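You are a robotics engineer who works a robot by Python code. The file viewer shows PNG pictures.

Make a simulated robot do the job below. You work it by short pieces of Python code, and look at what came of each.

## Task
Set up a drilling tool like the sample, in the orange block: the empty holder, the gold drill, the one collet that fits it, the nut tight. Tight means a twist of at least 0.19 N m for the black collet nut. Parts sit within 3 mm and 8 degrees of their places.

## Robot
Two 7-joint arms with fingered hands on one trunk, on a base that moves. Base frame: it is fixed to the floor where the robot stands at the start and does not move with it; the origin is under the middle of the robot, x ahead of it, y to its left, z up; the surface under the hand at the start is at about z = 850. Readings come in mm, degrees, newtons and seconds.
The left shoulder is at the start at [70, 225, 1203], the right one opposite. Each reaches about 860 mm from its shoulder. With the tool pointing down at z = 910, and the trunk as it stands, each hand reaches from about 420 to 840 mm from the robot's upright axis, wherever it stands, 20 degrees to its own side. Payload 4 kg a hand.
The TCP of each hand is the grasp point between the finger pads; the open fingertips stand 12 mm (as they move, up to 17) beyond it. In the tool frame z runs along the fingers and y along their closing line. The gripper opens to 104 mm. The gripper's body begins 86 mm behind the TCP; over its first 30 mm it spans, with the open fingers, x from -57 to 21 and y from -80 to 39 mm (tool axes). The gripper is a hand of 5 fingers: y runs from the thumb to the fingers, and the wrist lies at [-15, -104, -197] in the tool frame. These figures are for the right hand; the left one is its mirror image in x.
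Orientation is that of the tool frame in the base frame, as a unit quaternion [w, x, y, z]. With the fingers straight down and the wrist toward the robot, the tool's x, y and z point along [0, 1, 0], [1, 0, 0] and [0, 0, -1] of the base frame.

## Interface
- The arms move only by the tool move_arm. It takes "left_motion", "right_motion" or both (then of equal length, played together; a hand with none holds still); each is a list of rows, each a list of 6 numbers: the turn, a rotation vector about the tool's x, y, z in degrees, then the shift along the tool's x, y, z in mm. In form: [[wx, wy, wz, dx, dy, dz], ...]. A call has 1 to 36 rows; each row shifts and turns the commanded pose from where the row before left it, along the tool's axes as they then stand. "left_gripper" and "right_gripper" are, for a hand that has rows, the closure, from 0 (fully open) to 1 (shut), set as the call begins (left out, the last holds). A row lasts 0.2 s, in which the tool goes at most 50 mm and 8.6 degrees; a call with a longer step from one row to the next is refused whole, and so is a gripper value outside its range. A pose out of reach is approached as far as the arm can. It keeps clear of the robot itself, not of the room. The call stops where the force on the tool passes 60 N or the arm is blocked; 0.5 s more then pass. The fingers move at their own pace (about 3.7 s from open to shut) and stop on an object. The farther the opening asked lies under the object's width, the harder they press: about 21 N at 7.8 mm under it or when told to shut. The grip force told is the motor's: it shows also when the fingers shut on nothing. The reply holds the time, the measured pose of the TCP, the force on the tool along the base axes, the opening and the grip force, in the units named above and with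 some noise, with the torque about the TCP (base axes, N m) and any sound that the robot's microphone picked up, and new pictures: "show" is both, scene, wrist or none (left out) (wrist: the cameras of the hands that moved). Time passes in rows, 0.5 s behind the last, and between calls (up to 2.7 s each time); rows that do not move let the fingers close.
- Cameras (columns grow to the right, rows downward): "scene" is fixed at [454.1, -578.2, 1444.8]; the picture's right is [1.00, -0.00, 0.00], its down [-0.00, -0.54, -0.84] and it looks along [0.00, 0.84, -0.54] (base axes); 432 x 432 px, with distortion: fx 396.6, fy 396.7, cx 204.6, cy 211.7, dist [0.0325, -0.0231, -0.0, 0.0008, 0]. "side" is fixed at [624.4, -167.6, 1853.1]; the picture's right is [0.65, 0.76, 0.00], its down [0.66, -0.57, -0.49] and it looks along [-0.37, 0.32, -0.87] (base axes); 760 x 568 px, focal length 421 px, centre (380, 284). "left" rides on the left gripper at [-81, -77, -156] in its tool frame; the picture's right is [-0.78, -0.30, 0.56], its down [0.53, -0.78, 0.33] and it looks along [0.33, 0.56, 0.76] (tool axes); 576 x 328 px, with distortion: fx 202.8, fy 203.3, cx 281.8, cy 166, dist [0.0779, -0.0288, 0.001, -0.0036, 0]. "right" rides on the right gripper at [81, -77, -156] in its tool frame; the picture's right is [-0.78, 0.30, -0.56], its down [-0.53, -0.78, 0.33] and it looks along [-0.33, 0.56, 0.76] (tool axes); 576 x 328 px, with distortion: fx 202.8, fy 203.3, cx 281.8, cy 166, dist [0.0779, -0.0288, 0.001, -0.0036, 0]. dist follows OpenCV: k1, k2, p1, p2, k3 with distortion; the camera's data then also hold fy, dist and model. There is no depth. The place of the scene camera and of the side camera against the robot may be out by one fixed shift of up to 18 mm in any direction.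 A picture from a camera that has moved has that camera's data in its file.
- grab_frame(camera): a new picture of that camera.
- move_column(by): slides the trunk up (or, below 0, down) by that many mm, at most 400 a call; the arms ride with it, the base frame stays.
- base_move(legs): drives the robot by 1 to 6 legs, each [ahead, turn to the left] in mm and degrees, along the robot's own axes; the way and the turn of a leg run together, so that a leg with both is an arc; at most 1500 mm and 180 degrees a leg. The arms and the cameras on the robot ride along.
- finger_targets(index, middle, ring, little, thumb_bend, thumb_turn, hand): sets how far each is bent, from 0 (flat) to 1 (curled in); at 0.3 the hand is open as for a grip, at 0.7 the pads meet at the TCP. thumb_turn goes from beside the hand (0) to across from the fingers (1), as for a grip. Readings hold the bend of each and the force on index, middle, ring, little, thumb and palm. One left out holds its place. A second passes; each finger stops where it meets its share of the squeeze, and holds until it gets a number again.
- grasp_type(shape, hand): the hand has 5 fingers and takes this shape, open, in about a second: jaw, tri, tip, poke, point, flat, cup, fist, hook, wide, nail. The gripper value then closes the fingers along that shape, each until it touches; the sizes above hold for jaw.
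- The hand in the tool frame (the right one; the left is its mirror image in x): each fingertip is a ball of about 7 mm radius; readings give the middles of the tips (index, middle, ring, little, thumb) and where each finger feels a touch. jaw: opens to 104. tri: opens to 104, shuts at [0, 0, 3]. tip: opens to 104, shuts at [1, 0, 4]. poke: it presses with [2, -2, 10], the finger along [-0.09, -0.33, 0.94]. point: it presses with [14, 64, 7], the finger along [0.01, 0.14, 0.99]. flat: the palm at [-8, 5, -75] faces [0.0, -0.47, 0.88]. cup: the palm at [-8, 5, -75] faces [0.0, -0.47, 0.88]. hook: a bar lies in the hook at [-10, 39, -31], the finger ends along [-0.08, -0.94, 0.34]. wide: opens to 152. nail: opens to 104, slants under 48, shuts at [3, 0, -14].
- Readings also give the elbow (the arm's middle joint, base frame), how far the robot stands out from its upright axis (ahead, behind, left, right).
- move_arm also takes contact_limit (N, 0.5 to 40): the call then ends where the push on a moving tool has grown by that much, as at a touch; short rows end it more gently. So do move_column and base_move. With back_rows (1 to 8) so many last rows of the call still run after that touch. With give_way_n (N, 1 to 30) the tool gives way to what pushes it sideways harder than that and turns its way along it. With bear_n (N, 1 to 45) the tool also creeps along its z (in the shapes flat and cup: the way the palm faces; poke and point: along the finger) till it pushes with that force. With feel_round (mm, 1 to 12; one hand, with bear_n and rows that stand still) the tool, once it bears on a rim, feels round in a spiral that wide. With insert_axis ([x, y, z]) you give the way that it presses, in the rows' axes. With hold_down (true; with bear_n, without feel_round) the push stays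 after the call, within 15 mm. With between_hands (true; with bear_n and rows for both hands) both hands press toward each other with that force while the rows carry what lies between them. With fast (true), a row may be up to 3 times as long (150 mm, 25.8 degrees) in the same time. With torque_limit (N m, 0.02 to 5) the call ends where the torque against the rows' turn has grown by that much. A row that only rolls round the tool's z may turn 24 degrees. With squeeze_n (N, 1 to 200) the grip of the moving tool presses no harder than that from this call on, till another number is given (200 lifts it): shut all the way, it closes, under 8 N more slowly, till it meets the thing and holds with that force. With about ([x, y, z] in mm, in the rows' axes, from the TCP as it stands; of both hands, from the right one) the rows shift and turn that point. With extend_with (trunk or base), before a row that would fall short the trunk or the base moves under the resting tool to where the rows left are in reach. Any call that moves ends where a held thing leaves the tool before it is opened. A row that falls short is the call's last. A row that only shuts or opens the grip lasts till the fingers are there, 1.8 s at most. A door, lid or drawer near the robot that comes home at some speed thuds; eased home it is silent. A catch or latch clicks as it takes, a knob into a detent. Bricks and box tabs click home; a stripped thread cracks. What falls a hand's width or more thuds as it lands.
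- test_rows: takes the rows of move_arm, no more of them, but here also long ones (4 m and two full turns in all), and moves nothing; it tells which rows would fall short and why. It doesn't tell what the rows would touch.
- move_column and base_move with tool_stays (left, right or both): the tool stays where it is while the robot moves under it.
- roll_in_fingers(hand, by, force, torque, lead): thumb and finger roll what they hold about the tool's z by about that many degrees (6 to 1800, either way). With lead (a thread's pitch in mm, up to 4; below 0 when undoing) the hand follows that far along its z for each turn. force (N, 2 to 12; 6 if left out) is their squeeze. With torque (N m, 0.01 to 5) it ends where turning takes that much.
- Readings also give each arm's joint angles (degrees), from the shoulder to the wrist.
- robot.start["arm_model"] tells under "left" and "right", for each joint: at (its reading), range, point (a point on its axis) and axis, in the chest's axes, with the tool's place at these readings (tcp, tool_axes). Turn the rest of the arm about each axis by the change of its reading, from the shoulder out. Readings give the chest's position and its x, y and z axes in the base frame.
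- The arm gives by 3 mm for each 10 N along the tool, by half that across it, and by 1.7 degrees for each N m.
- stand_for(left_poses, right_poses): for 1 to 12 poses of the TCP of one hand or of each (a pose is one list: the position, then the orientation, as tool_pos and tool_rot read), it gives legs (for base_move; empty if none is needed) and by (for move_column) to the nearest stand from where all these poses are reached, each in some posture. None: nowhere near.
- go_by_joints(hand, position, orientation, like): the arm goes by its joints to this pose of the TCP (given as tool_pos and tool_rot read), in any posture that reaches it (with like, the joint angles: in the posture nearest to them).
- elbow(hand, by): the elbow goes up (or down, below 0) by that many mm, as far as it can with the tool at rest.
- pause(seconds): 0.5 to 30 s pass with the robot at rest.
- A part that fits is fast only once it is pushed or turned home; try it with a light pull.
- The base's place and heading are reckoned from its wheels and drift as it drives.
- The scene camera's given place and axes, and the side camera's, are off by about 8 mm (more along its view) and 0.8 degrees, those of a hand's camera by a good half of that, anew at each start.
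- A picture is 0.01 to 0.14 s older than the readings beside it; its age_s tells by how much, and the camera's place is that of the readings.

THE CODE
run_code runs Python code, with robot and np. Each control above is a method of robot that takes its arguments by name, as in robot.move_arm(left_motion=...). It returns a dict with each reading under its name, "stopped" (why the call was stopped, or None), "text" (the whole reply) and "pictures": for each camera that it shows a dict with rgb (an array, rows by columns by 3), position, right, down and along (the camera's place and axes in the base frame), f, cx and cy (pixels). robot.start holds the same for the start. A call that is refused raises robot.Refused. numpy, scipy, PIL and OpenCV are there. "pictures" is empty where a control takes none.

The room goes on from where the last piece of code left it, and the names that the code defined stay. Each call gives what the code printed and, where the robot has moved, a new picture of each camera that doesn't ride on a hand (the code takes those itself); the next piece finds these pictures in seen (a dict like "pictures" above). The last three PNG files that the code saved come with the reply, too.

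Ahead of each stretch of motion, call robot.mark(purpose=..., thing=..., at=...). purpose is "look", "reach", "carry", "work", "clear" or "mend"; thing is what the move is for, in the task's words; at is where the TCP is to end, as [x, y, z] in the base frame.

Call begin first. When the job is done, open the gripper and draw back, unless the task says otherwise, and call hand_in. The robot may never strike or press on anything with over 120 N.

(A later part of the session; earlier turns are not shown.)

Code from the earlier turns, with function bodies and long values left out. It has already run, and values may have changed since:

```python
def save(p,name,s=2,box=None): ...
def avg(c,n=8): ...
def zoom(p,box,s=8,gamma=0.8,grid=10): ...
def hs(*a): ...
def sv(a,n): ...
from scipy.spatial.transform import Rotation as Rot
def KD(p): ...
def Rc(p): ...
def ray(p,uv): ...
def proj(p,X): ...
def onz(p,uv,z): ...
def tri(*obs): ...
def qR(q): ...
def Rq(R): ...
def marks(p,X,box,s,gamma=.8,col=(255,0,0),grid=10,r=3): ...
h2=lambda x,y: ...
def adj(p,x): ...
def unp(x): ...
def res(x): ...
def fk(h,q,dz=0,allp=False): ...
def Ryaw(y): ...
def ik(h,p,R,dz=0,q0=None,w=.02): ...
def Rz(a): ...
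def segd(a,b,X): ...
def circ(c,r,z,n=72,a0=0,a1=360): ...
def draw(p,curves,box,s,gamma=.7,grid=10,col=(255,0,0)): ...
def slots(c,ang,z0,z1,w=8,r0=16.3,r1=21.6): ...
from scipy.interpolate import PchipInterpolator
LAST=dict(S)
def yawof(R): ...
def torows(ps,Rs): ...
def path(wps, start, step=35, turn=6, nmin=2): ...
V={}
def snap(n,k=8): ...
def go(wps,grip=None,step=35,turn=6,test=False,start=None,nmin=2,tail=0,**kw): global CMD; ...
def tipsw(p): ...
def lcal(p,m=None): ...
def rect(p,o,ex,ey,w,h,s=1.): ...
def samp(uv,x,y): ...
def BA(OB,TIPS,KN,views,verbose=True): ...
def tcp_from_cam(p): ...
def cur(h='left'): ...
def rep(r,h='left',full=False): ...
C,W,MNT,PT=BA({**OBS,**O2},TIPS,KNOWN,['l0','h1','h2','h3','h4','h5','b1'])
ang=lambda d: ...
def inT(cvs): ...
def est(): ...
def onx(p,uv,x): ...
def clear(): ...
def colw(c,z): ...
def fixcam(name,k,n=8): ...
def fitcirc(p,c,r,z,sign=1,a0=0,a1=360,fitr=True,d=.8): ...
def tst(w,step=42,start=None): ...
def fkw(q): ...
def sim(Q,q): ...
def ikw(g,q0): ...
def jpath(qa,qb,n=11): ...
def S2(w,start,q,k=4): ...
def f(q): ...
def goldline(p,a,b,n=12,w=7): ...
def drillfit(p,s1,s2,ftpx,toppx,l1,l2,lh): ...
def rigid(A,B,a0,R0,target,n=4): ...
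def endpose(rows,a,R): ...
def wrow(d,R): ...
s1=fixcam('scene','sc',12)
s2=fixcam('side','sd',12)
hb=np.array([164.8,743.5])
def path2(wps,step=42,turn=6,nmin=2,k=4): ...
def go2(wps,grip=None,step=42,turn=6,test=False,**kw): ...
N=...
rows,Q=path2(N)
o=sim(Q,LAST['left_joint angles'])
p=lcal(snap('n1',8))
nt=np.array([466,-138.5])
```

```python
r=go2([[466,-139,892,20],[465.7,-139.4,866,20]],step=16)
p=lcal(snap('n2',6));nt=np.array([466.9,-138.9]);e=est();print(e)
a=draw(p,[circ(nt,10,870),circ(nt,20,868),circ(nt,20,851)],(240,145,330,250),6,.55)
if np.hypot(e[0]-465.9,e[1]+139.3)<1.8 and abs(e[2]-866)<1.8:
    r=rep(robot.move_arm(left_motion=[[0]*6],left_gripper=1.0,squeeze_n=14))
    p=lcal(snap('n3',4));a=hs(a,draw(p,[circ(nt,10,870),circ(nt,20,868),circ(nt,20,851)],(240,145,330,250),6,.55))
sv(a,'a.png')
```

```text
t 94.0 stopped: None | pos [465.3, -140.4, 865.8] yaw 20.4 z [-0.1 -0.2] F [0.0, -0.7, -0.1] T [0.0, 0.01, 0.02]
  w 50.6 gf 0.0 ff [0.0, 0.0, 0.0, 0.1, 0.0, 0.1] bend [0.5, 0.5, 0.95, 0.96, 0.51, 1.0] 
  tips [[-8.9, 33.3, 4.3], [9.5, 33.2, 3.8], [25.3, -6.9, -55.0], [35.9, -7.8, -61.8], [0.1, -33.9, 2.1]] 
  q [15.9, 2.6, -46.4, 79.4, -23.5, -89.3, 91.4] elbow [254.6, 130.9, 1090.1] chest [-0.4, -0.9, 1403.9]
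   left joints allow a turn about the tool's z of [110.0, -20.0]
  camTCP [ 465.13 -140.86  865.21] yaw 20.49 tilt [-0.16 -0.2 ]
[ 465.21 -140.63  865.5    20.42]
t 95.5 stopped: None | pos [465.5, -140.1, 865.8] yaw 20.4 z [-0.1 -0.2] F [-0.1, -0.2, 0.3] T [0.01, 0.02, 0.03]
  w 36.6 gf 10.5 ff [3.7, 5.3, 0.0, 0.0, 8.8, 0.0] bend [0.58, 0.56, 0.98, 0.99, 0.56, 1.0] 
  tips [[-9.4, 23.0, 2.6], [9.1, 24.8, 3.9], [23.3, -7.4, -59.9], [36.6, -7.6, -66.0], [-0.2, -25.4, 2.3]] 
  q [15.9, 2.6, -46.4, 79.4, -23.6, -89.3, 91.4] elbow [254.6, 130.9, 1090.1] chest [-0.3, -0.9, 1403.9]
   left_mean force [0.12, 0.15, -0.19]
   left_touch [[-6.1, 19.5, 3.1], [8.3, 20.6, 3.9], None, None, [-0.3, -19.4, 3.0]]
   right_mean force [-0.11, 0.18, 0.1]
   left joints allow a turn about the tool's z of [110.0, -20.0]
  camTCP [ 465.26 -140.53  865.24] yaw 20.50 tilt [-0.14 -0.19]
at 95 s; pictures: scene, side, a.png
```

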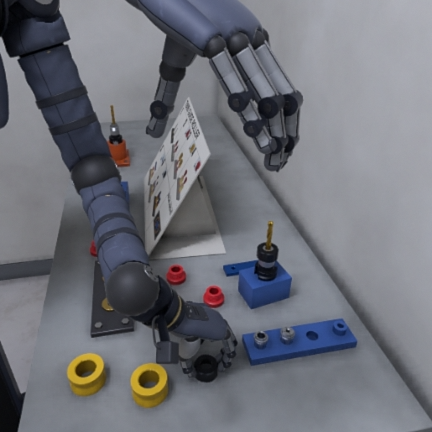

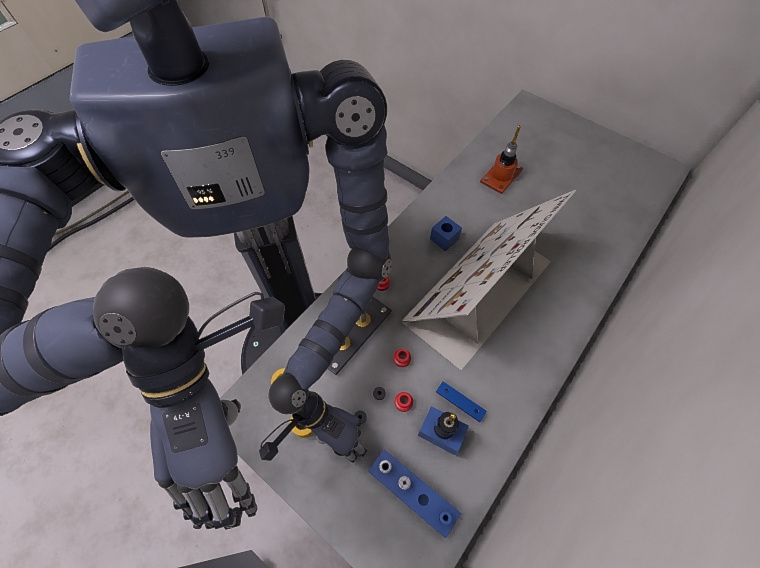

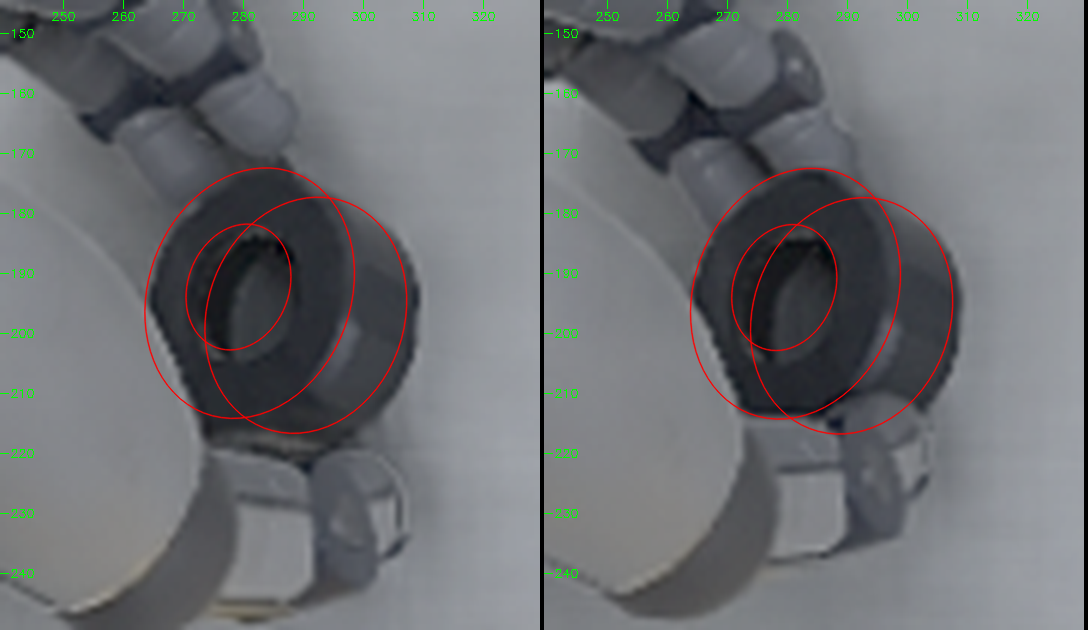

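```python
robot.mark(purpose='carry',thing='the black collet nut',at=[165,743,990])
e=est();r=go2([[e[0],e[1],895,20],[475,-115,965,19]],step=26)
p=lcal(snap('n4',6));T=lcal(PT);T['rgb']=p['rgb'];T3=dict(T);T3['rgb']=V['n3']['rgb']
nc=np.array([0.3,-1.5]);cv=inT([circ(nc,10,4),circ(nc,20,2.5),circ(nc,20,-14.5)])
sv(hs(draw(T3,cv,(250,155,320,235),8,.55),draw(T,cv,(250,155,320,235),8,.55)),'a.png')
M=[[510,-50,1060,17],[570,130,1165,12],[548,370,1180,10],[385,600,1178,22],[230,710,1135,70],[165,743,1085,140]]
rows,Q=path2(M,42,8);o=sim(Q,LAST['left_joint angles']);print(np.round(o[::3]).astype(int),o[:,-2].min())
print(len(rows),robot.test_rows(left_motion=rows+[[0,0,0,0,0,100],[0,0,130,0,0,0]])['text'][:300] if len(rows)<35 else '')
```

```text
t 97.2 stopped: None | pos [473.6, -115.0, 966.2] yaw 18.8 z [0.1 0.5] F [-0.7, 0.0, -1.2] T [0.01, 0.03, 0.01]
  w 34.4 gf 14.1 ff [5.5, 6.8, 0.0, 0.0, 12.3, 0.1] bend [0.58, 0.56, 1.0, 1.0, 0.57, 1.0] 
  tips [[-8.8, 22.0, 4.6], [9.2, 26.0, 3.9], [24.7, -5.3, -65.9], [36.4, -5.7, -70.6], [-0.2, -25.4, 2.3]] 
  q [17.8, 8.0, -44.5, 99.4, -19.8, -104.2, 81.3] elbow [278.6, 149.0, 1095.0] chest [-0.3, -0.9, 1404.1]
   left_touch [[-7.1, 19.2, 3.5], [7.3, 20.4, 3.9], None, None, [-0.5, -19.4, 2.9]]
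   left joints allow a turn about the tool's z of [280.0, -30.0]
  camTCP [ 475.22 -116.14  964.57] yaw 18.82 tilt [0.04 0.37]
[[ 474 -116  965   19   17    8  -45  100  -20 -104   82  276  153 1095  169    0]
 [ 501  -69 1040   18   20   14  -38  113  -14 -112   73  306  181 1107  146    0]
 [ 543   22 1119   15   17   12  -13  125  -15 -115   44  294  182 1102  153    0]
 [ 570  134 1165   12   20    8   15  130  -12 -115   13  298  163 1103  149    0]
 [ 563  260 1176   11   26    6   44  130   -8 -115  -17  321  147 1116  140    0]
 [ 545  383 1180   10   42   11   70  122  -14 -115  -50  396  150 1172  106    0]
 [ 482  496 1179   13   53   26   87  114  -23 -115  -74  440  219 1232  118    0]
 [ 395  591 1178   21   51   43  100  106  -26 -115  -83  424  312 1259  144    0]
 [ 309  660 1164   39   47   53  112  101  -30 -105  -80  396  367 1275  166    0]
 [ 235  707 1138   67   46   58  121   98  -35  -86  -66  383  387 1285  179    0]
 [ 201  725 1119   91   47   58  123   96  -43  -70  -46  386  384 1286  179    0]
 [ 176  738 1101  115   48   58  124   91  -59  -58  -17  387  385 1288  180    0]
 [ 165  743 1087  137   45   58  126   83  -78  -56   18  381  388 1283  178    0]] 99.46464046471283
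37
at 97 s; pictures: scene, side, a.png
```

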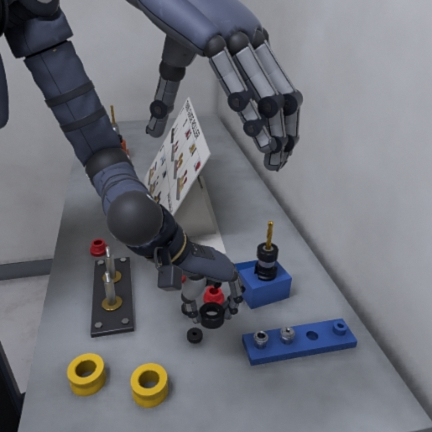

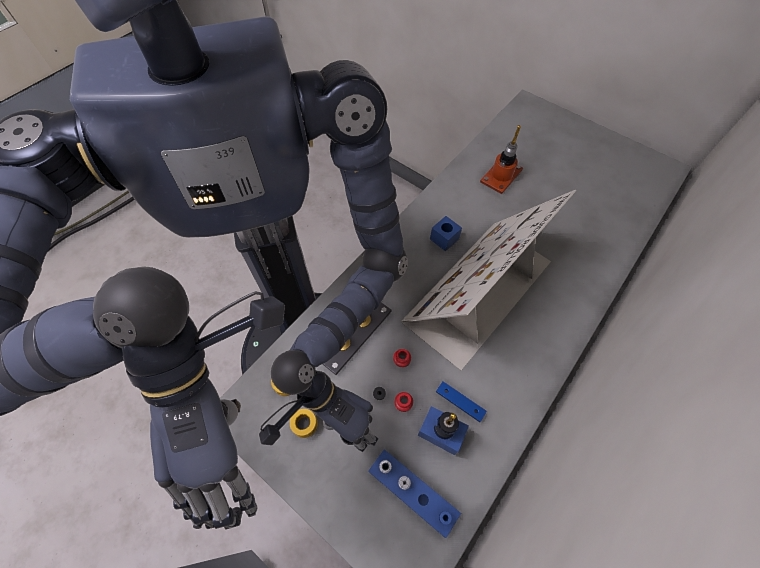

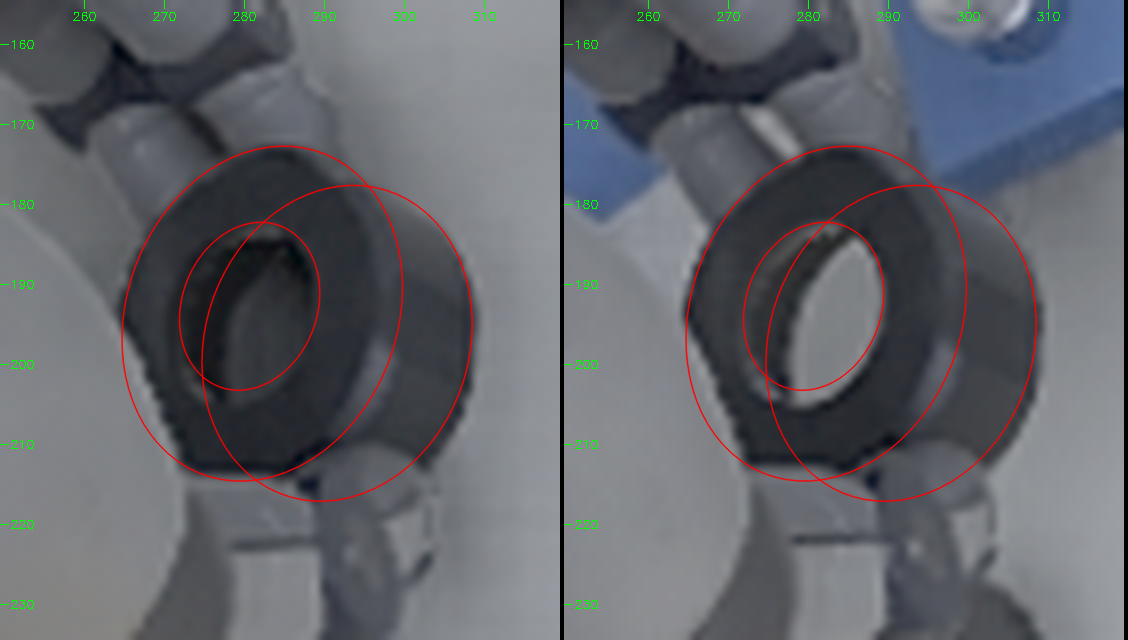

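```python
M1=[[520,-50,1060,8],[585,130,1165,-6],[570,370,1178,-4],[400,600,1178,14],[250,700,1140,48]]
rows,Q=path2(M1,44,8);o=sim(Q,LAST['left_joint angles']);print(np.round(o[::3]).astype(int),o[:,-2].min())
M2=M1+[[165,743,1085,115]]
rows,Q=path2(M2,46,8.3);print(len(rows))
Q2=np.vstack([Q,[[165,743,z,115] for z in (1050,1020,990)],[[165,743,990,y] for y in list(range(100,0,-15))+list(range(25,181,15))]])
o=sim(Q2,LAST['left_joint angles']);print(np.round(o[len(Q)-1::2]).astype(int))
if len(rows)<=33: print(robot.test_rows(left_motion=rows+[[0,0,0,0,0,100],[0,0,105,0,0,0],[0,0,-160,0,0,0]])['text'][:300])
else: print(robot.test_rows(left_motion=rows)['text'][:300])
```

```text
[[ 474 -116  965   19   17    8  -45  100  -20 -104   82  276  153 1095  169    0]
 [ 510  -68 1040   10   21   17  -38  114  -10 -108   68  313  196 1111  140    0]
 [ 558   25 1121    0   21   33  -21  125   12 -106   52  344  277 1149  122    0]
 [ 585  141 1166   -6   11   46    5  127   33  -99   37  320  362 1184  146    0]
 [ 579  273 1176   -5   -8   45   37  123   44  -95   18  254  399 1181  178    0]
 [ 564  398 1178   -3  -15   43   58  113   51  -94   -2  218  410 1180  191    0]
 [ 492  510 1178    3  -23   39   79  107   54  -97  -15  173  412 1176  223    0]
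 [ 395  604 1178   15  -30   34   97  101   54  -99  -22  129  413 1179  271    0]
 [ 294  677 1154   37  -34   28  108   96   46  -94  -19   89  398 1173  314    0]] 121.89433909434288
33
[[ 165  743 1085  115  -24   26  109   89   -7  -90   35  123  373 1144  278    0]
 [ 165  743 1020  115  -21   23  107   83   -8  -81   38  124  353 1129  250    0]
 [ 165  743  990  100  -24   19  106   81    3  -71   25   98  341 1127  260    0]
 [ 165  743  990   70  -33   16  107   77   32  -64   -7   53  348 1146  308    0]
 [ 165  743  990   40  -39   21  109   64   56  -68  -46   42  379 1174  344    0]
 [ 165  743  990   10  -46   32  112   40   69  -80  -83   62  431 1223  359    0]
 [ 165  743  990   40  -37   21  112   64   54  -70  -47   51  378 1170  342    0]
 [ 165  743  990   70  -28   18  112   77   27  -67  -13   79  346 1135  304    0]
 [ 165  743  990  100  -18   21  112   81   -2  -71   18  131  337 1119  256    0]
 [ 165  743  990  130  -11   27  110   76  -26  -79   47  179  352 1126  212    0]
 [ 165  743  990  160   -9   38  112   61  -41  -90   75  214  387 1158  186    0]]
every row is in reach
left fingertips at the last pose, as now bent (base frame): [[145.0, 756.0, 977.0], [140.0, 740.0, 977.0], [166.0, 718.0, 1046.0], [165.0, 706.0, 1051.0], [190.0, 739.0, 978.0]]
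at 97 s; pictures: scene, side
```

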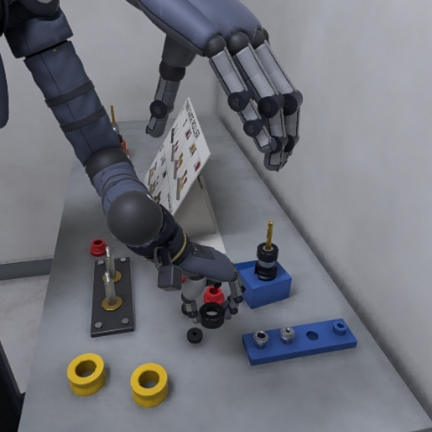

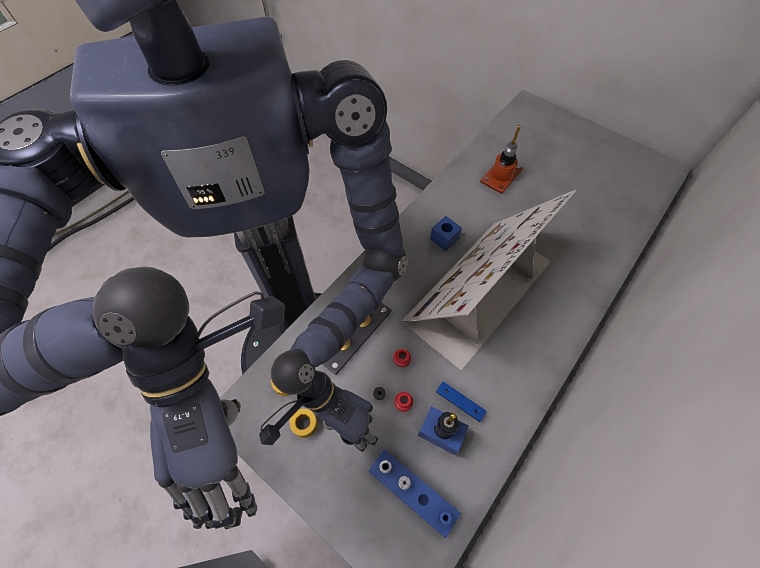

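```python
r=go2(M1+[[163,742,1080,135]],step=46,turn=8.0)
if r:
    clear();p=lcal(snap('f1',8));T['rgb']=p['rgb']
    sv(hs(draw(T,cv,(250,155,370,260),6,.55),draw(p,[circ(hb,5,1040),circ(hb,5,984),circ(hb,16,973.5),circ(hb,32.5,918)],(250,155,370,260),6,.55)),'a.png')
```

```text
Traceback (most recent call last):
  File "code60", line 1, in <module>
    r=go2(M1+[[163,742,1080,135]],step=46,turn=8.0)
  File "code55", line 11, in go2
    return rep(robot.move_arm(left_motion=rows,**({} if grip is None else {'left_gripper':grip}),**kw))
               ~~~~~~~~~~~~~~^^^^^^^^^^^^^^^^^^^^^^^^^^^^^^^^^^^^^^^^^^^^^^^^^^^^^^^^^^^^^^^^^^^^^^^^^
Refused: row 22 steps farther than a row can; nothing moved
at 97 s; pictures: scene, side
```

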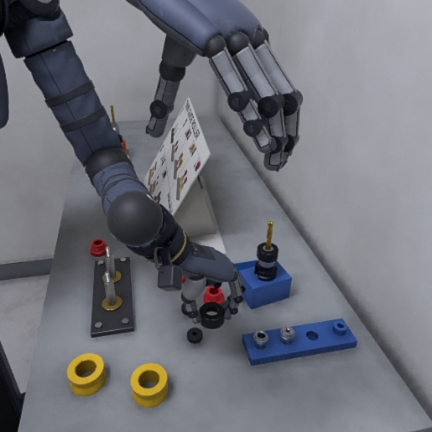

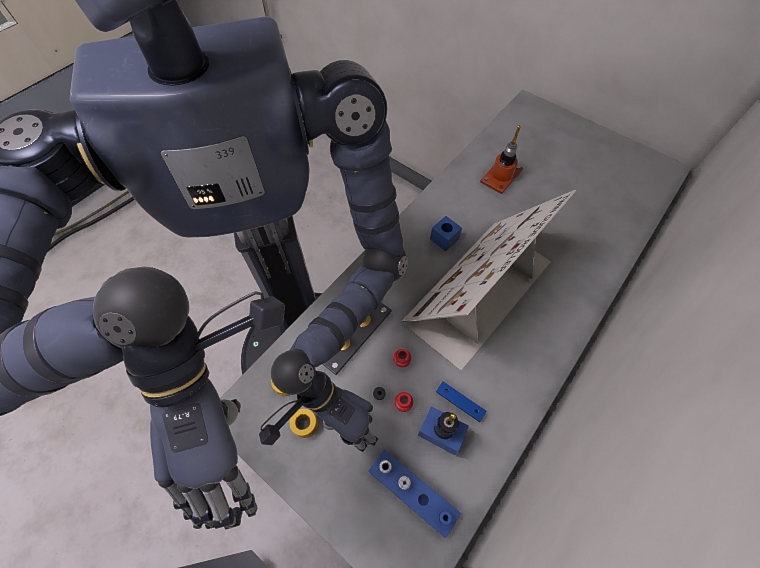

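```python
def path(wps,start,step=35,turn=6,nmin=2):
    A=np.array([start]+list(wps),float)
    ln=lambda A:np.r_[0,np.cumsum(np.maximum(np.linalg.norm(np.diff(A[:,:3],axis=0),axis=1)/step,np.abs(np.diff(A[:,3]))/turn)+1e-6)]
    s=ln(A);f=PchipInterpolator(s,A);ss=np.linspace(0,s[-1],600);l=ln(f(ss))
    n=max(nmin,int(np.ceil(l[-1]+1.7)))
    w=np.minimum(1,np.minimum(np.arange(n)+1,n-np.arange(n))/2.6);u=np.r_[0,np.cumsum(w)]/w.sum()*l[-1]
    Q=f(np.interp(u,l,ss));return torows(Q[:,:3],[Ryaw(y) for y in Q[:,3]]),Q
r=go2(M1+[[163,742,1080,130]],step=46,turn=8.2)
if r:
    clear();p=lcal(snap('f1',8));T['rgb']=p['rgb']
    sv(hs(draw(T,cv,(250,155,370,260),6,.55),draw(p,[circ(hb,5,1040),circ(hb,5,984),circ(hb,16,973.5),circ(hb,32.5,918)],(250,155,370,260),6,.55)),'a.png')
```

```text
t 104.7 stopped: None | pos [163.2, 741.2, 1076.6] yaw 130.1 z [ 0.3 -0. ] F [-0.2, -1.1, -0.8] T [0.04, 0.02, -0.01]
  w 32.8 gf 13.9 ff [5.8, 6.7, 0.0, 0.0, 12.5, 0.1] bend [0.58, 0.57, 1.0, 1.0, 0.57, 1.0] 
  tips [[-8.1, 22.7, 4.2], [8.5, 24.5, 3.9], [24.7, -5.3, -65.9], [36.4, -5.7, -70.6], [-0.6, -25.7, 2.9]] 
  q [-23.5, 28.7, 106.1, 84.8, -13.9, -95.2, 50.2] elbow [128.6, 380.1, 1151.8] chest [0.1, 1.5, 1404.1]
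   left_touch [[-6.0, 19.7, 3.9], [8.3, 19.9, 4.4], None, None, [-0.9, -19.4, 3.4]]
   left joints allow a turn about the tool's z of [150.0, -80.0]
  camTCP [ 164.85  741.94 1077.84] yaw 130.18 tilt [0.13 0.02]
card dist upper 297 fore 258 elbow 297
at 105 s; pictures: scene, side, a.png
```

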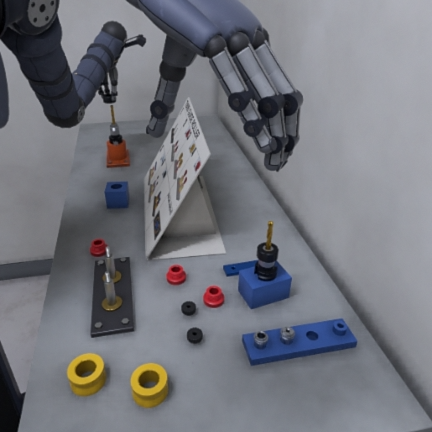

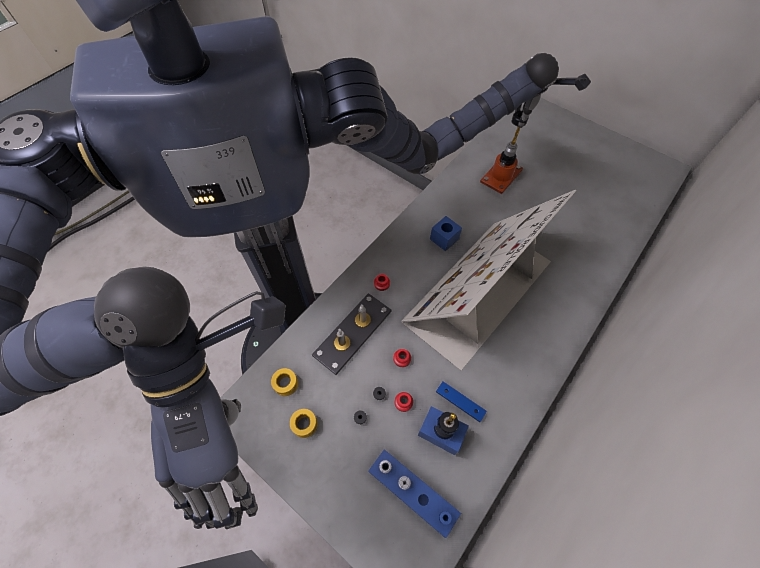

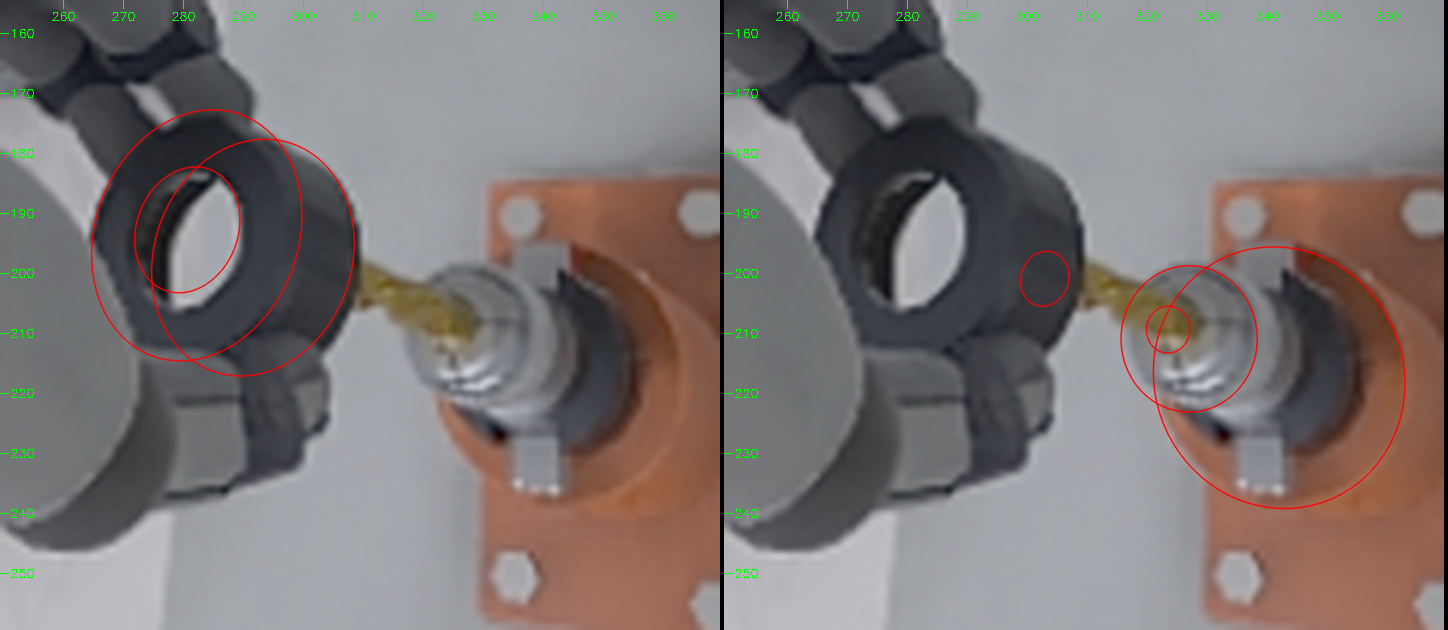

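```python
e=est();r=go([[e[0]+1.5,e[1]+1.4,1058,e[3]],[e[0]+1.5,e[1]+1.4,1003,e[3]]],start=e,step=13)
p=lcal(snap('f2',8));T['rgb']=p['rgb'];s1=fixcam('scene','sc',12);s2=fixcam('side','sd',12)
sv(hs(draw(p,[],(230,155,350,250),6,.55),draw(p,[circ(hb,5,1040),circ(hb,23,935),circ(hb,16,960),circ(hb,32.5,918)],(230,155,350,250),6,.55)),'a.png')
sv(hs(zoom(s1,(95,90,133,145),10,.7),zoom(s2,(495,110,538,165),10,.7)),'b.png')
```

```text
t 106.7 stopped: None | pos [165.5, 743.8, 1001.1] yaw 129.9 z [0.4 0. ] F [0.8, 0.7, -1.0] T [0.02, 0.01, 0.03]
  w 33.1 gf 14.5 ff [5.6, 6.8, 0.1, 0.1, 12.5, 0.0] bend [0.58, 0.57, 1.0, 1.0, 0.57, 1.0] 
  tips [[-8.1, 22.7, 4.2], [8.7, 24.7, 3.8], [24.7, -5.3, -65.9], [36.4, -5.7, -70.6], [-0.1, -25.4, 3.2]] 
  q [-20.3, 25.6, 103.4, 76.9, -15.7, -84.3, 54.5] elbow [135.8, 361.8, 1132.3] chest [-0.1, 1.5, 1404.1]
   left_touch [[-6.0, 19.7, 3.9], [8.1, 20.3, 4.6], None, None, [-0.2, -19.8, 2.9]]
   left joints allow a turn about the tool's z of [130.0, -70.0]
  camTCP [ 166.75  744.48 1001.41] yaw 130.01 tilt [0.19 0.02]
at 107 s; pictures: scene, side, a.png, b.png
```

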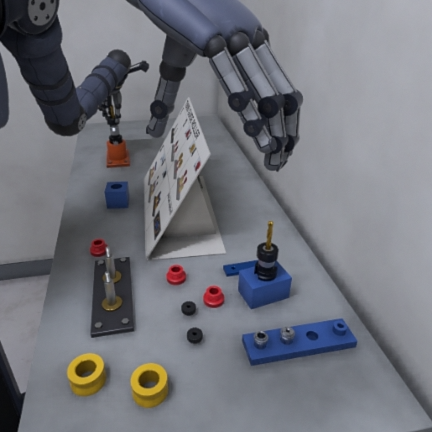

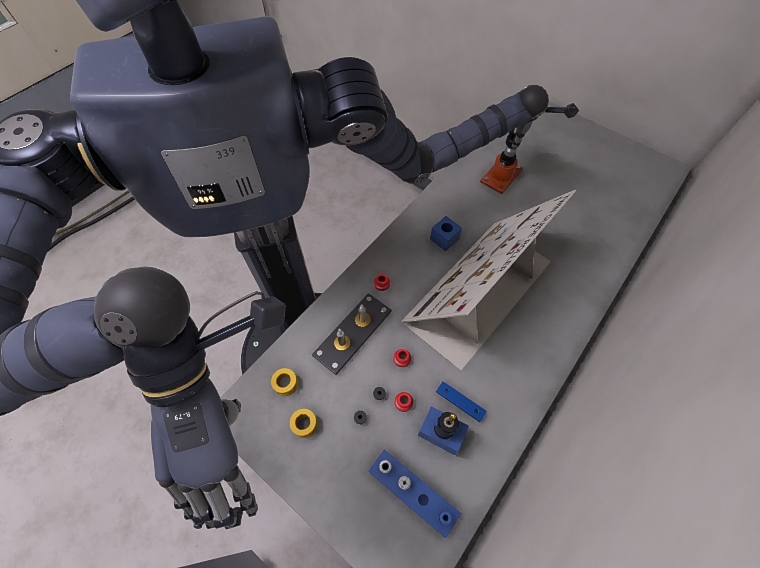

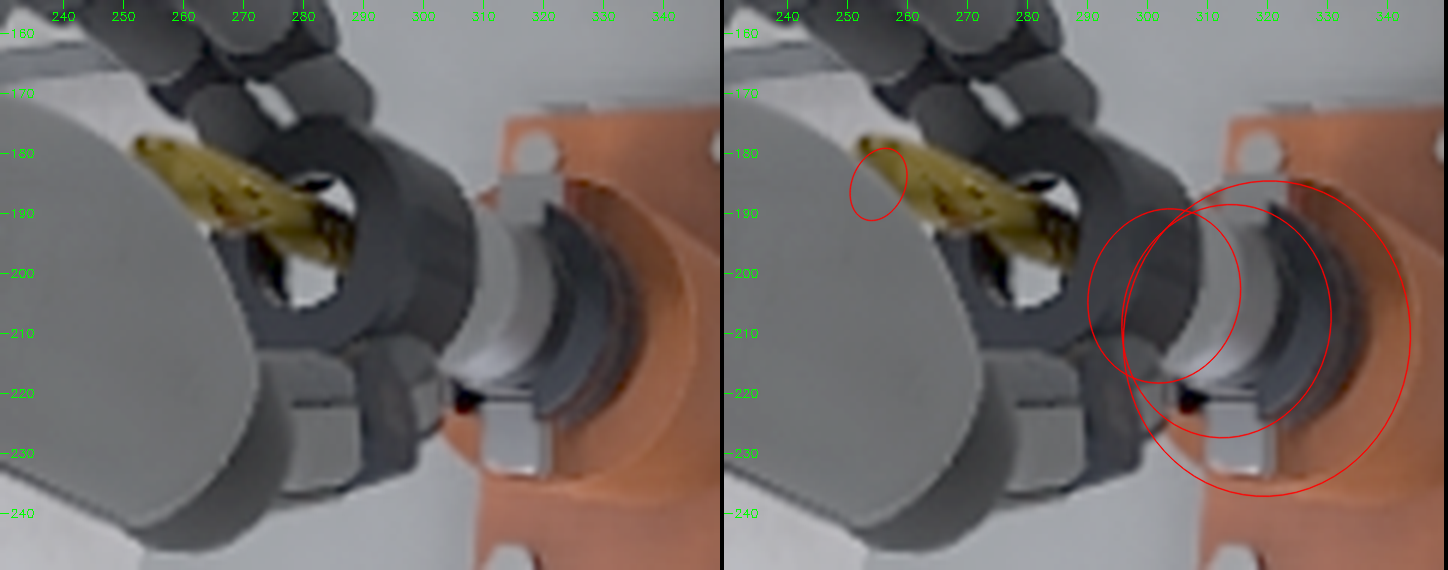

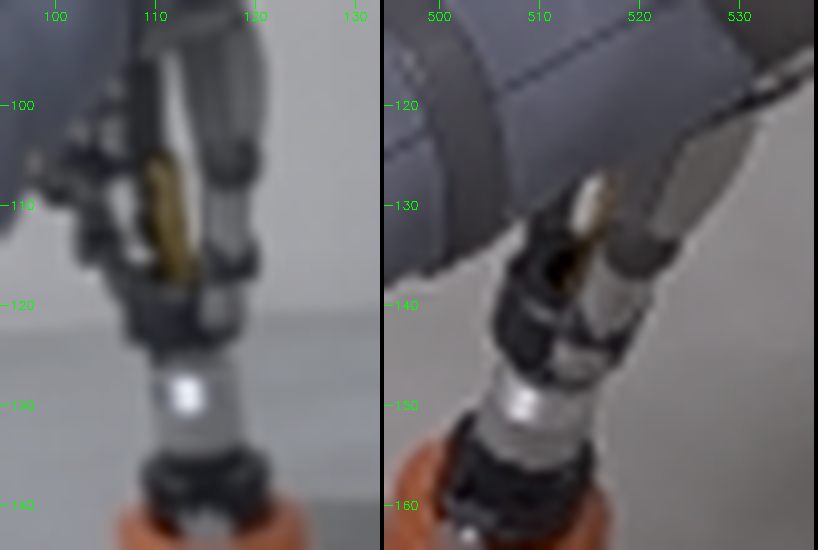

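```python
a0,R0=cur()
rows=[wrow([0,0,-2.5],R0)]*3+[wrow([0,0,-1.5],R0)]*10
r=rep(robot.move_arm(left_motion=rows,contact_limit=3))
def look(n):
    global p,s1,s2
    p=lcal(snap(n,8));T['rgb']=p['rgb'];s1=fixcam('scene','sc',12);s2=fixcam('side','sd',12);V[n]['s1']=s1['rgb'];V[n]['s2']=s2['rgb']
    sv(hs(draw(T,cv[:1],(240,155,345,245),7,.5),zoom(s1,(95,90,133,150),10,.7),zoom(s2,(495,110,538,170),10,.7)),'a.png')
look('f3')
```

```text
t 108.8 stopped: stopped in row 8 (left hand): the force on the tool changed by as much as was asked; the commanded pose now lies on the row's line, as far along as the tool got | pos [165.8, 742.8, 991.4] yaw 129.9 z [0.2 0.1] F [0.2, -0.2, 0.3] T [0.03, 0.02, 0.01]
  w 33.5 gf 14.1 ff [5.9, 7.2, 0.0, 0.0, 12.6, 0.0] bend [0.58, 0.57, 1.0, 1.0, 0.57, 1.0] 
  tips [[-9.5, 22.7, 4.3], [8.7, 24.7, 3.8], [24.7, -5.3, -65.9], [36.4, -5.7, -70.6], [0.7, -25.1, 3.2]] 
  q [-19.8, 25.1, 103.1, 75.9, -16.0, -82.8, 55.1] elbow [137.5, 359.2, 1133.3] chest [-0.1, 1.0, 1404.0]
   left_touch [[-6.2, 18.2, 3.7], [8.3, 19.9, 3.9], None, None, [0.8, -20.5, 3.4]]
   left joints allow a turn about the tool's z of [130.0, -70.0]
   stopped in row 8 (left hand) the force on the tool changed by as much as was asked; the commanded pose now lies on the row's line, as far along as the tool got
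  camTCP [165.73 742.49 990.58] yaw 129.98 tilt [ 0.26 -0.02]
at 109 s; pictures: scene, side, a.png
```

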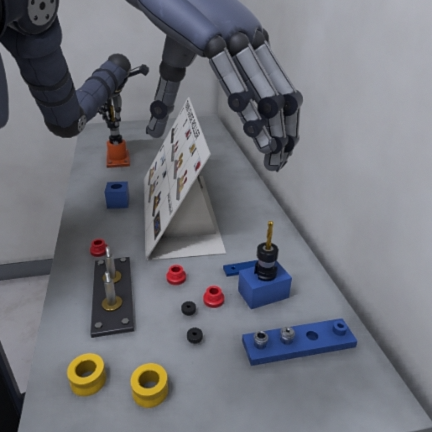

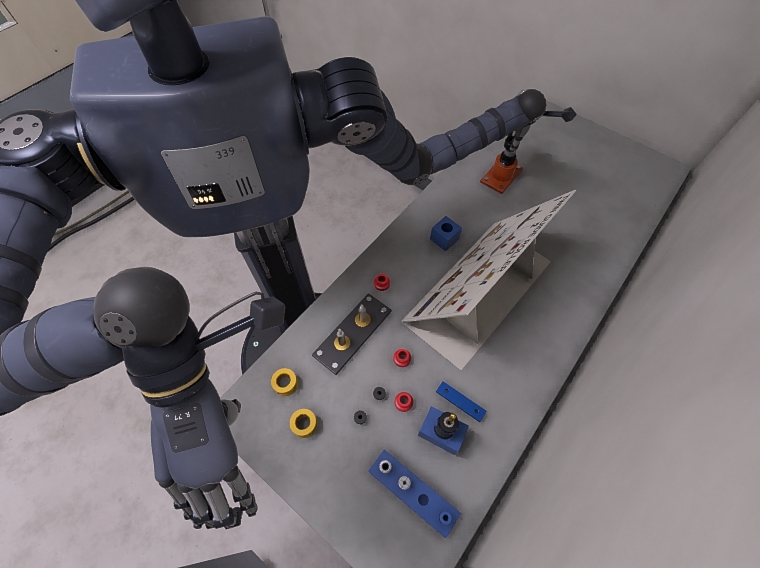

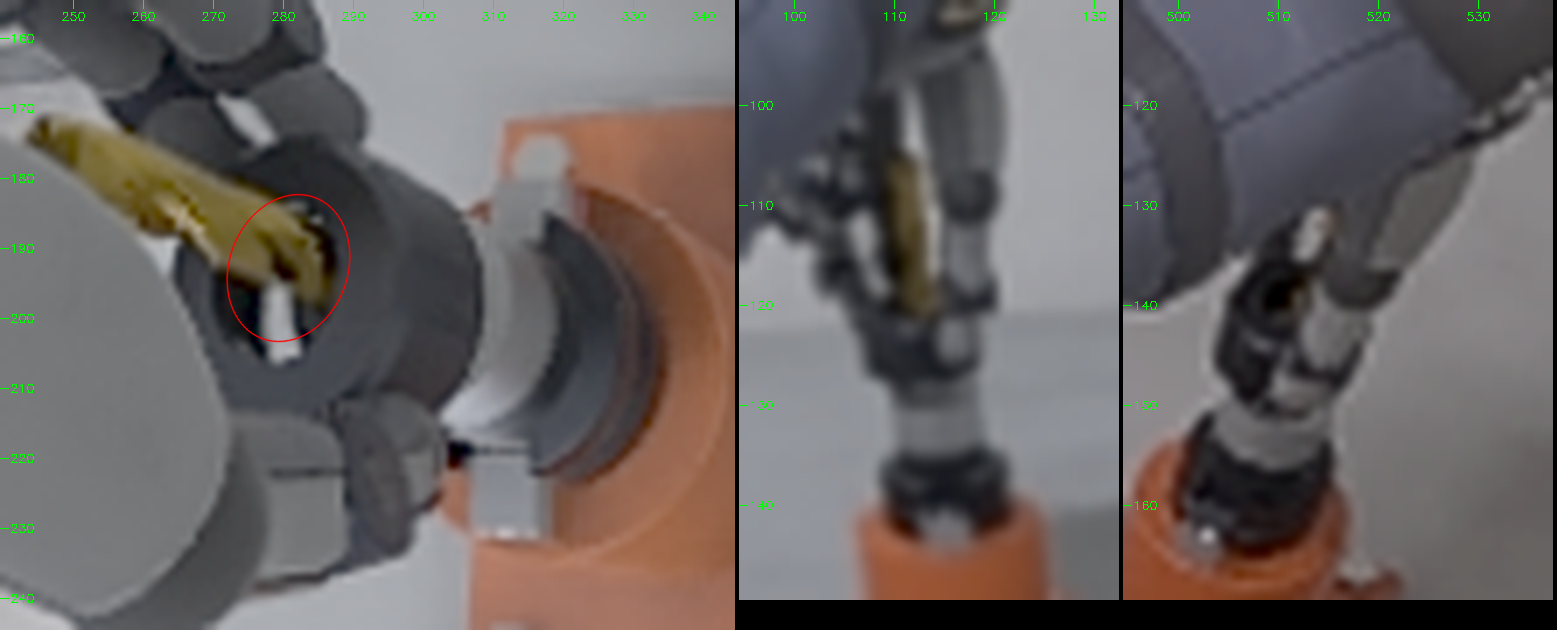

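```python
a0,R0=cur()
k1,k2=onz(p,(313.5,184.5),929),onz(p,(311.7,226),929);print(k1,k2,(k1+k2)/2,R0.T@((k1+k2)/2-a0))
print('neck',fitcirc(p,hb,15.3,941,sign=-1,a0=-70,a1=60,fitr=False),'flange',fitcirc(p,hb,23,919,a0=-50,a1=70,fitr=False))
for n in ['n4','f1']:
    T3['rgb']=V[n]['rgb'];print(n,'hole',fitcirc(T3,[0.5,0],10,-3,sign=-1,a0=150,a1=310,fitr=True),'outer',fitcirc(T3,[.5,0],20,14.5,a0=140,a1=240,fitr=False))
nc=np.array([0.8,-0.3]);cv=inT([circ(nc,10.3,3.5),circ(nc,19.5,2.5),circ(nc,19.5,-15)])
T3['rgb']=V['f1']['rgb']
sv(hs(draw(T3,cv,(255,165,320,225),10,.45),draw(p,[circ(hb,15.3,941),circ(hb,23,935),circ(hb,23,920),circ(hb,32.5,918),circ(hb,5,984),circ(hb,5,1020)],(255,165,350,240),8,.45)),'a.png')
```

```text
[160.88 768.15 929.  ] [171.07 720.68 929.  ] [165.98 744.42 929.  ] [-1.23  1.51 61.58]
neck (array([163.99, 745.59,  13.94]), np.float64(0.856060030005943)) flange (array([166.05, 744.3 ,  22.21]), np.float64(0.6782984272688666))
n4 hole (array([ 1.28,  0.61, 10.16]), np.float64(0.9879055510062115)) outer (array([ 0.28, -1.49, 20.84]), np.float64(0.7898644820997899))
f1 hole (array([ 1.01, -0.37, 10.02]), np.float64(0.9979211427367296)) outer (array([-0.15, -0.97, 21.05]), np.float64(0.9815783081971841))
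at 109 s; pictures: a.png
```

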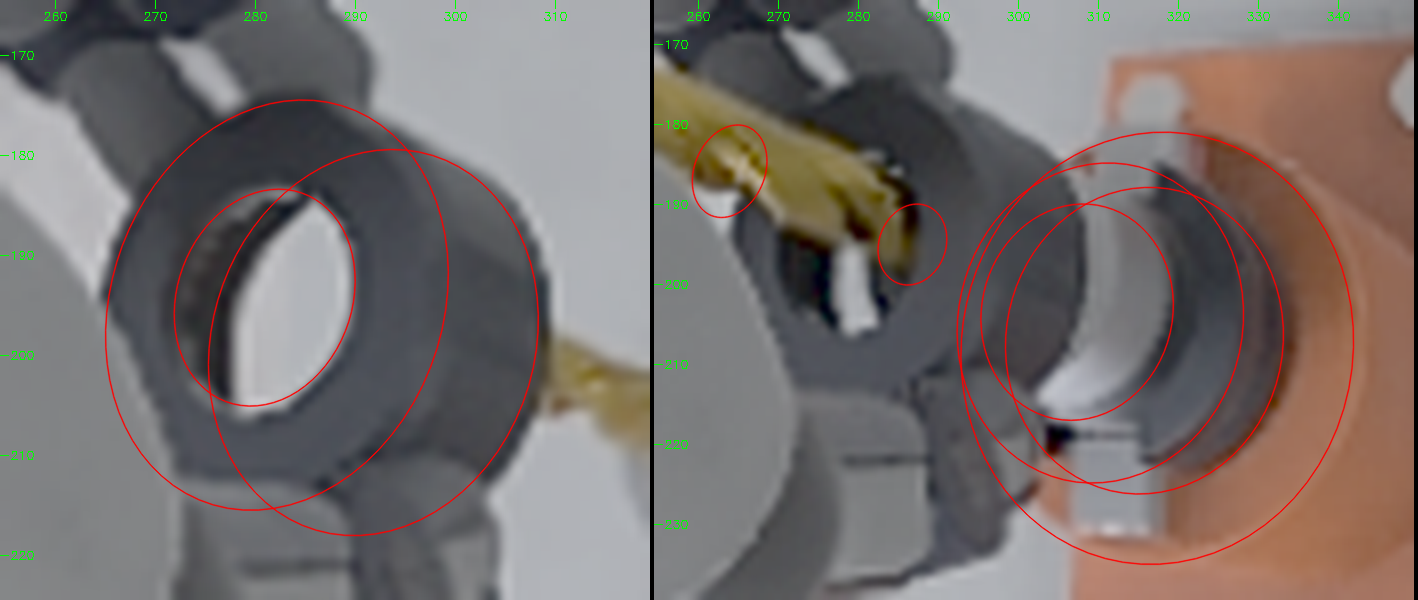

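```python
rows=[wrow([0,1.1,0],R0)]*2+[[0]*6]*4
r=rep(robot.move_arm(left_motion=rows,bear_n=4));look('f4')
```

```text
t 110.5 stopped: None | pos [165.9, 745.2, 986.9] yaw 129.9 z [ 0.4 -0.1] F [1.7, 0.9, -0.7] T [-0.01, 0.0, -0.02]
  w 33.5 gf 13.9 ff [5.7, 6.8, 0.1, 0.1, 12.7, 0.0] bend [0.58, 0.57, 1.0, 1.0, 0.57, 1.0] 
  tips [[-9.5, 22.7, 4.3], [8.7, 24.7, 3.8], [24.7, -5.3, -65.9], [36.4, -5.7, -70.6], [0.2, -24.7, 3.2]] 
  q [-19.9, 25.5, 103.1, 74.5, -16.0, -81.9, 55.4] elbow [136.4, 363.1, 1134.6] chest [0.3, 1.6, 1404.0]
   left_mean force [0.98, 0.67, 0.34]
   left_touch [[-6.2, 18.9, 3.7], [8.4, 19.9, 3.7], None, None, [-0.5, -19.8, 3.5]]
   right_mean force [0.06, 0.15, 0.26]
   left joints allow a turn about the tool's z of [130.0, -60.0]
  camTCP [167.89 746.87 986.77] yaw 129.95 tilt [ 0.2  -0.13]
at 111 s; pictures: scene, side, a.png
```

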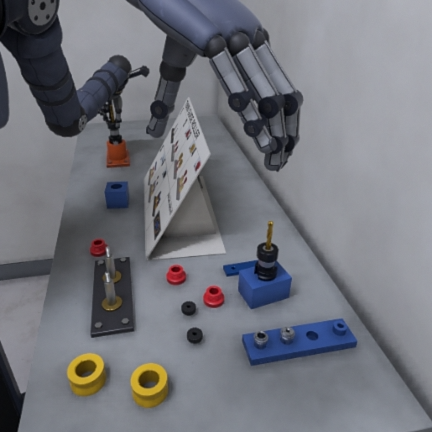

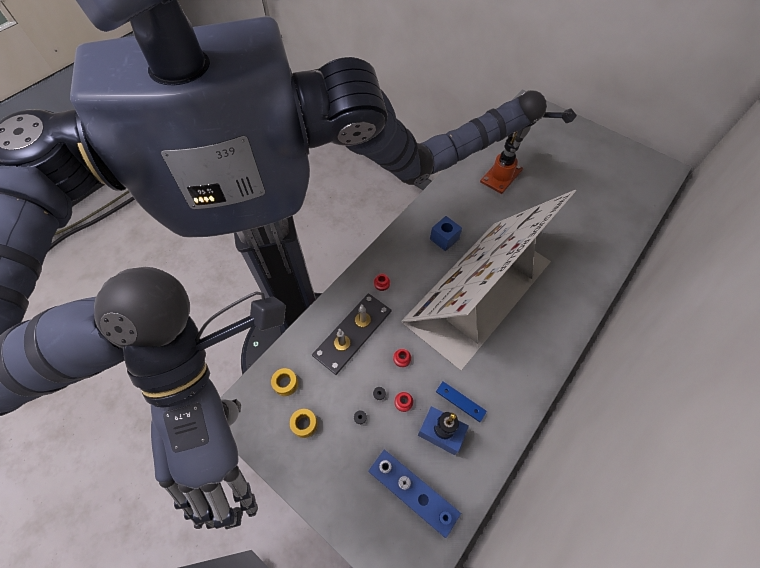

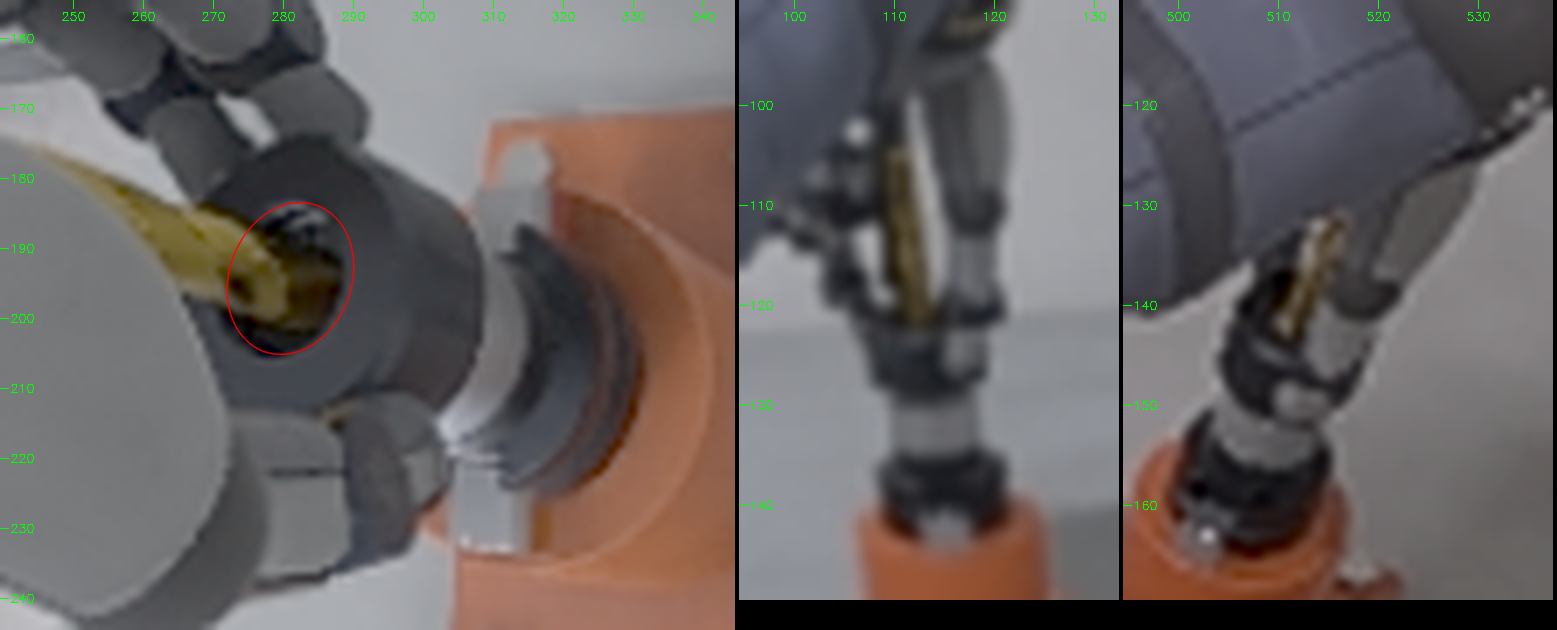

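```python
robot.mark(purpose='work',thing='the black collet nut',at=[165,744,981])
rows=[[0]*6]*2+[[0,0,6,0,0,0]]+[[0,0,12,0,0,0]]*9+[[0,0,5,0,0,0]]
print(robot.test_rows(left_motion=rows)['text'][:200])
r=rep(robot.move_arm(left_motion=rows,bear_n=4,torque_limit=0.15));look('g1')
```

```text
every row is in reach
left fingertips at the last pose, as now bent (base frame): [[190.0, 740.0, 983.0], [189.0, 758.0, 983.0], [156.0, 769.0, 1052.0], [153.0, 780.0, 1057.0], [141.0, 740.0, 984.0]]
t 113.6 stopped: None | pos [165.5, 742.8, 985.2] yaw 11.0 z [ 0.1 -0.2] F [0.1, -3.2, 0.6] T [-0.04, 0.03, 0.05]
  w 33.9 gf 14.3 ff [6.4, 7.1, 0.0, 0.0, 12.9, 0.0] bend [0.58, 0.57, 1.0, 1.0, 0.57, 1.0] 
  tips [[-9.5, 22.7, 4.3], [8.7, 24.7, 3.8], [24.7, -5.3, -65.9], [36.4, -5.7, -70.6], [0.2, -24.7, 3.2]] 
  q [-49.6, 31.1, 104.1, 38.9, 78.3, -76.0, -81.6] elbow [50.7, 436.1, 1231.5] chest [0.3, -1.2, 1403.4]
   left_touch [[-7.4, 18.9, 4.3], [7.8, 20.1, 3.5], None, None, [-0.2, -20.7, 3.3]]
   left joints allow a turn about the tool's z of [10.0, -180.0]
  camTCP [165.03 743.4  986.42] yaw 11.16 tilt [ 0.19 -0.04]
at 114 s; pictures: scene, side, a.png
```

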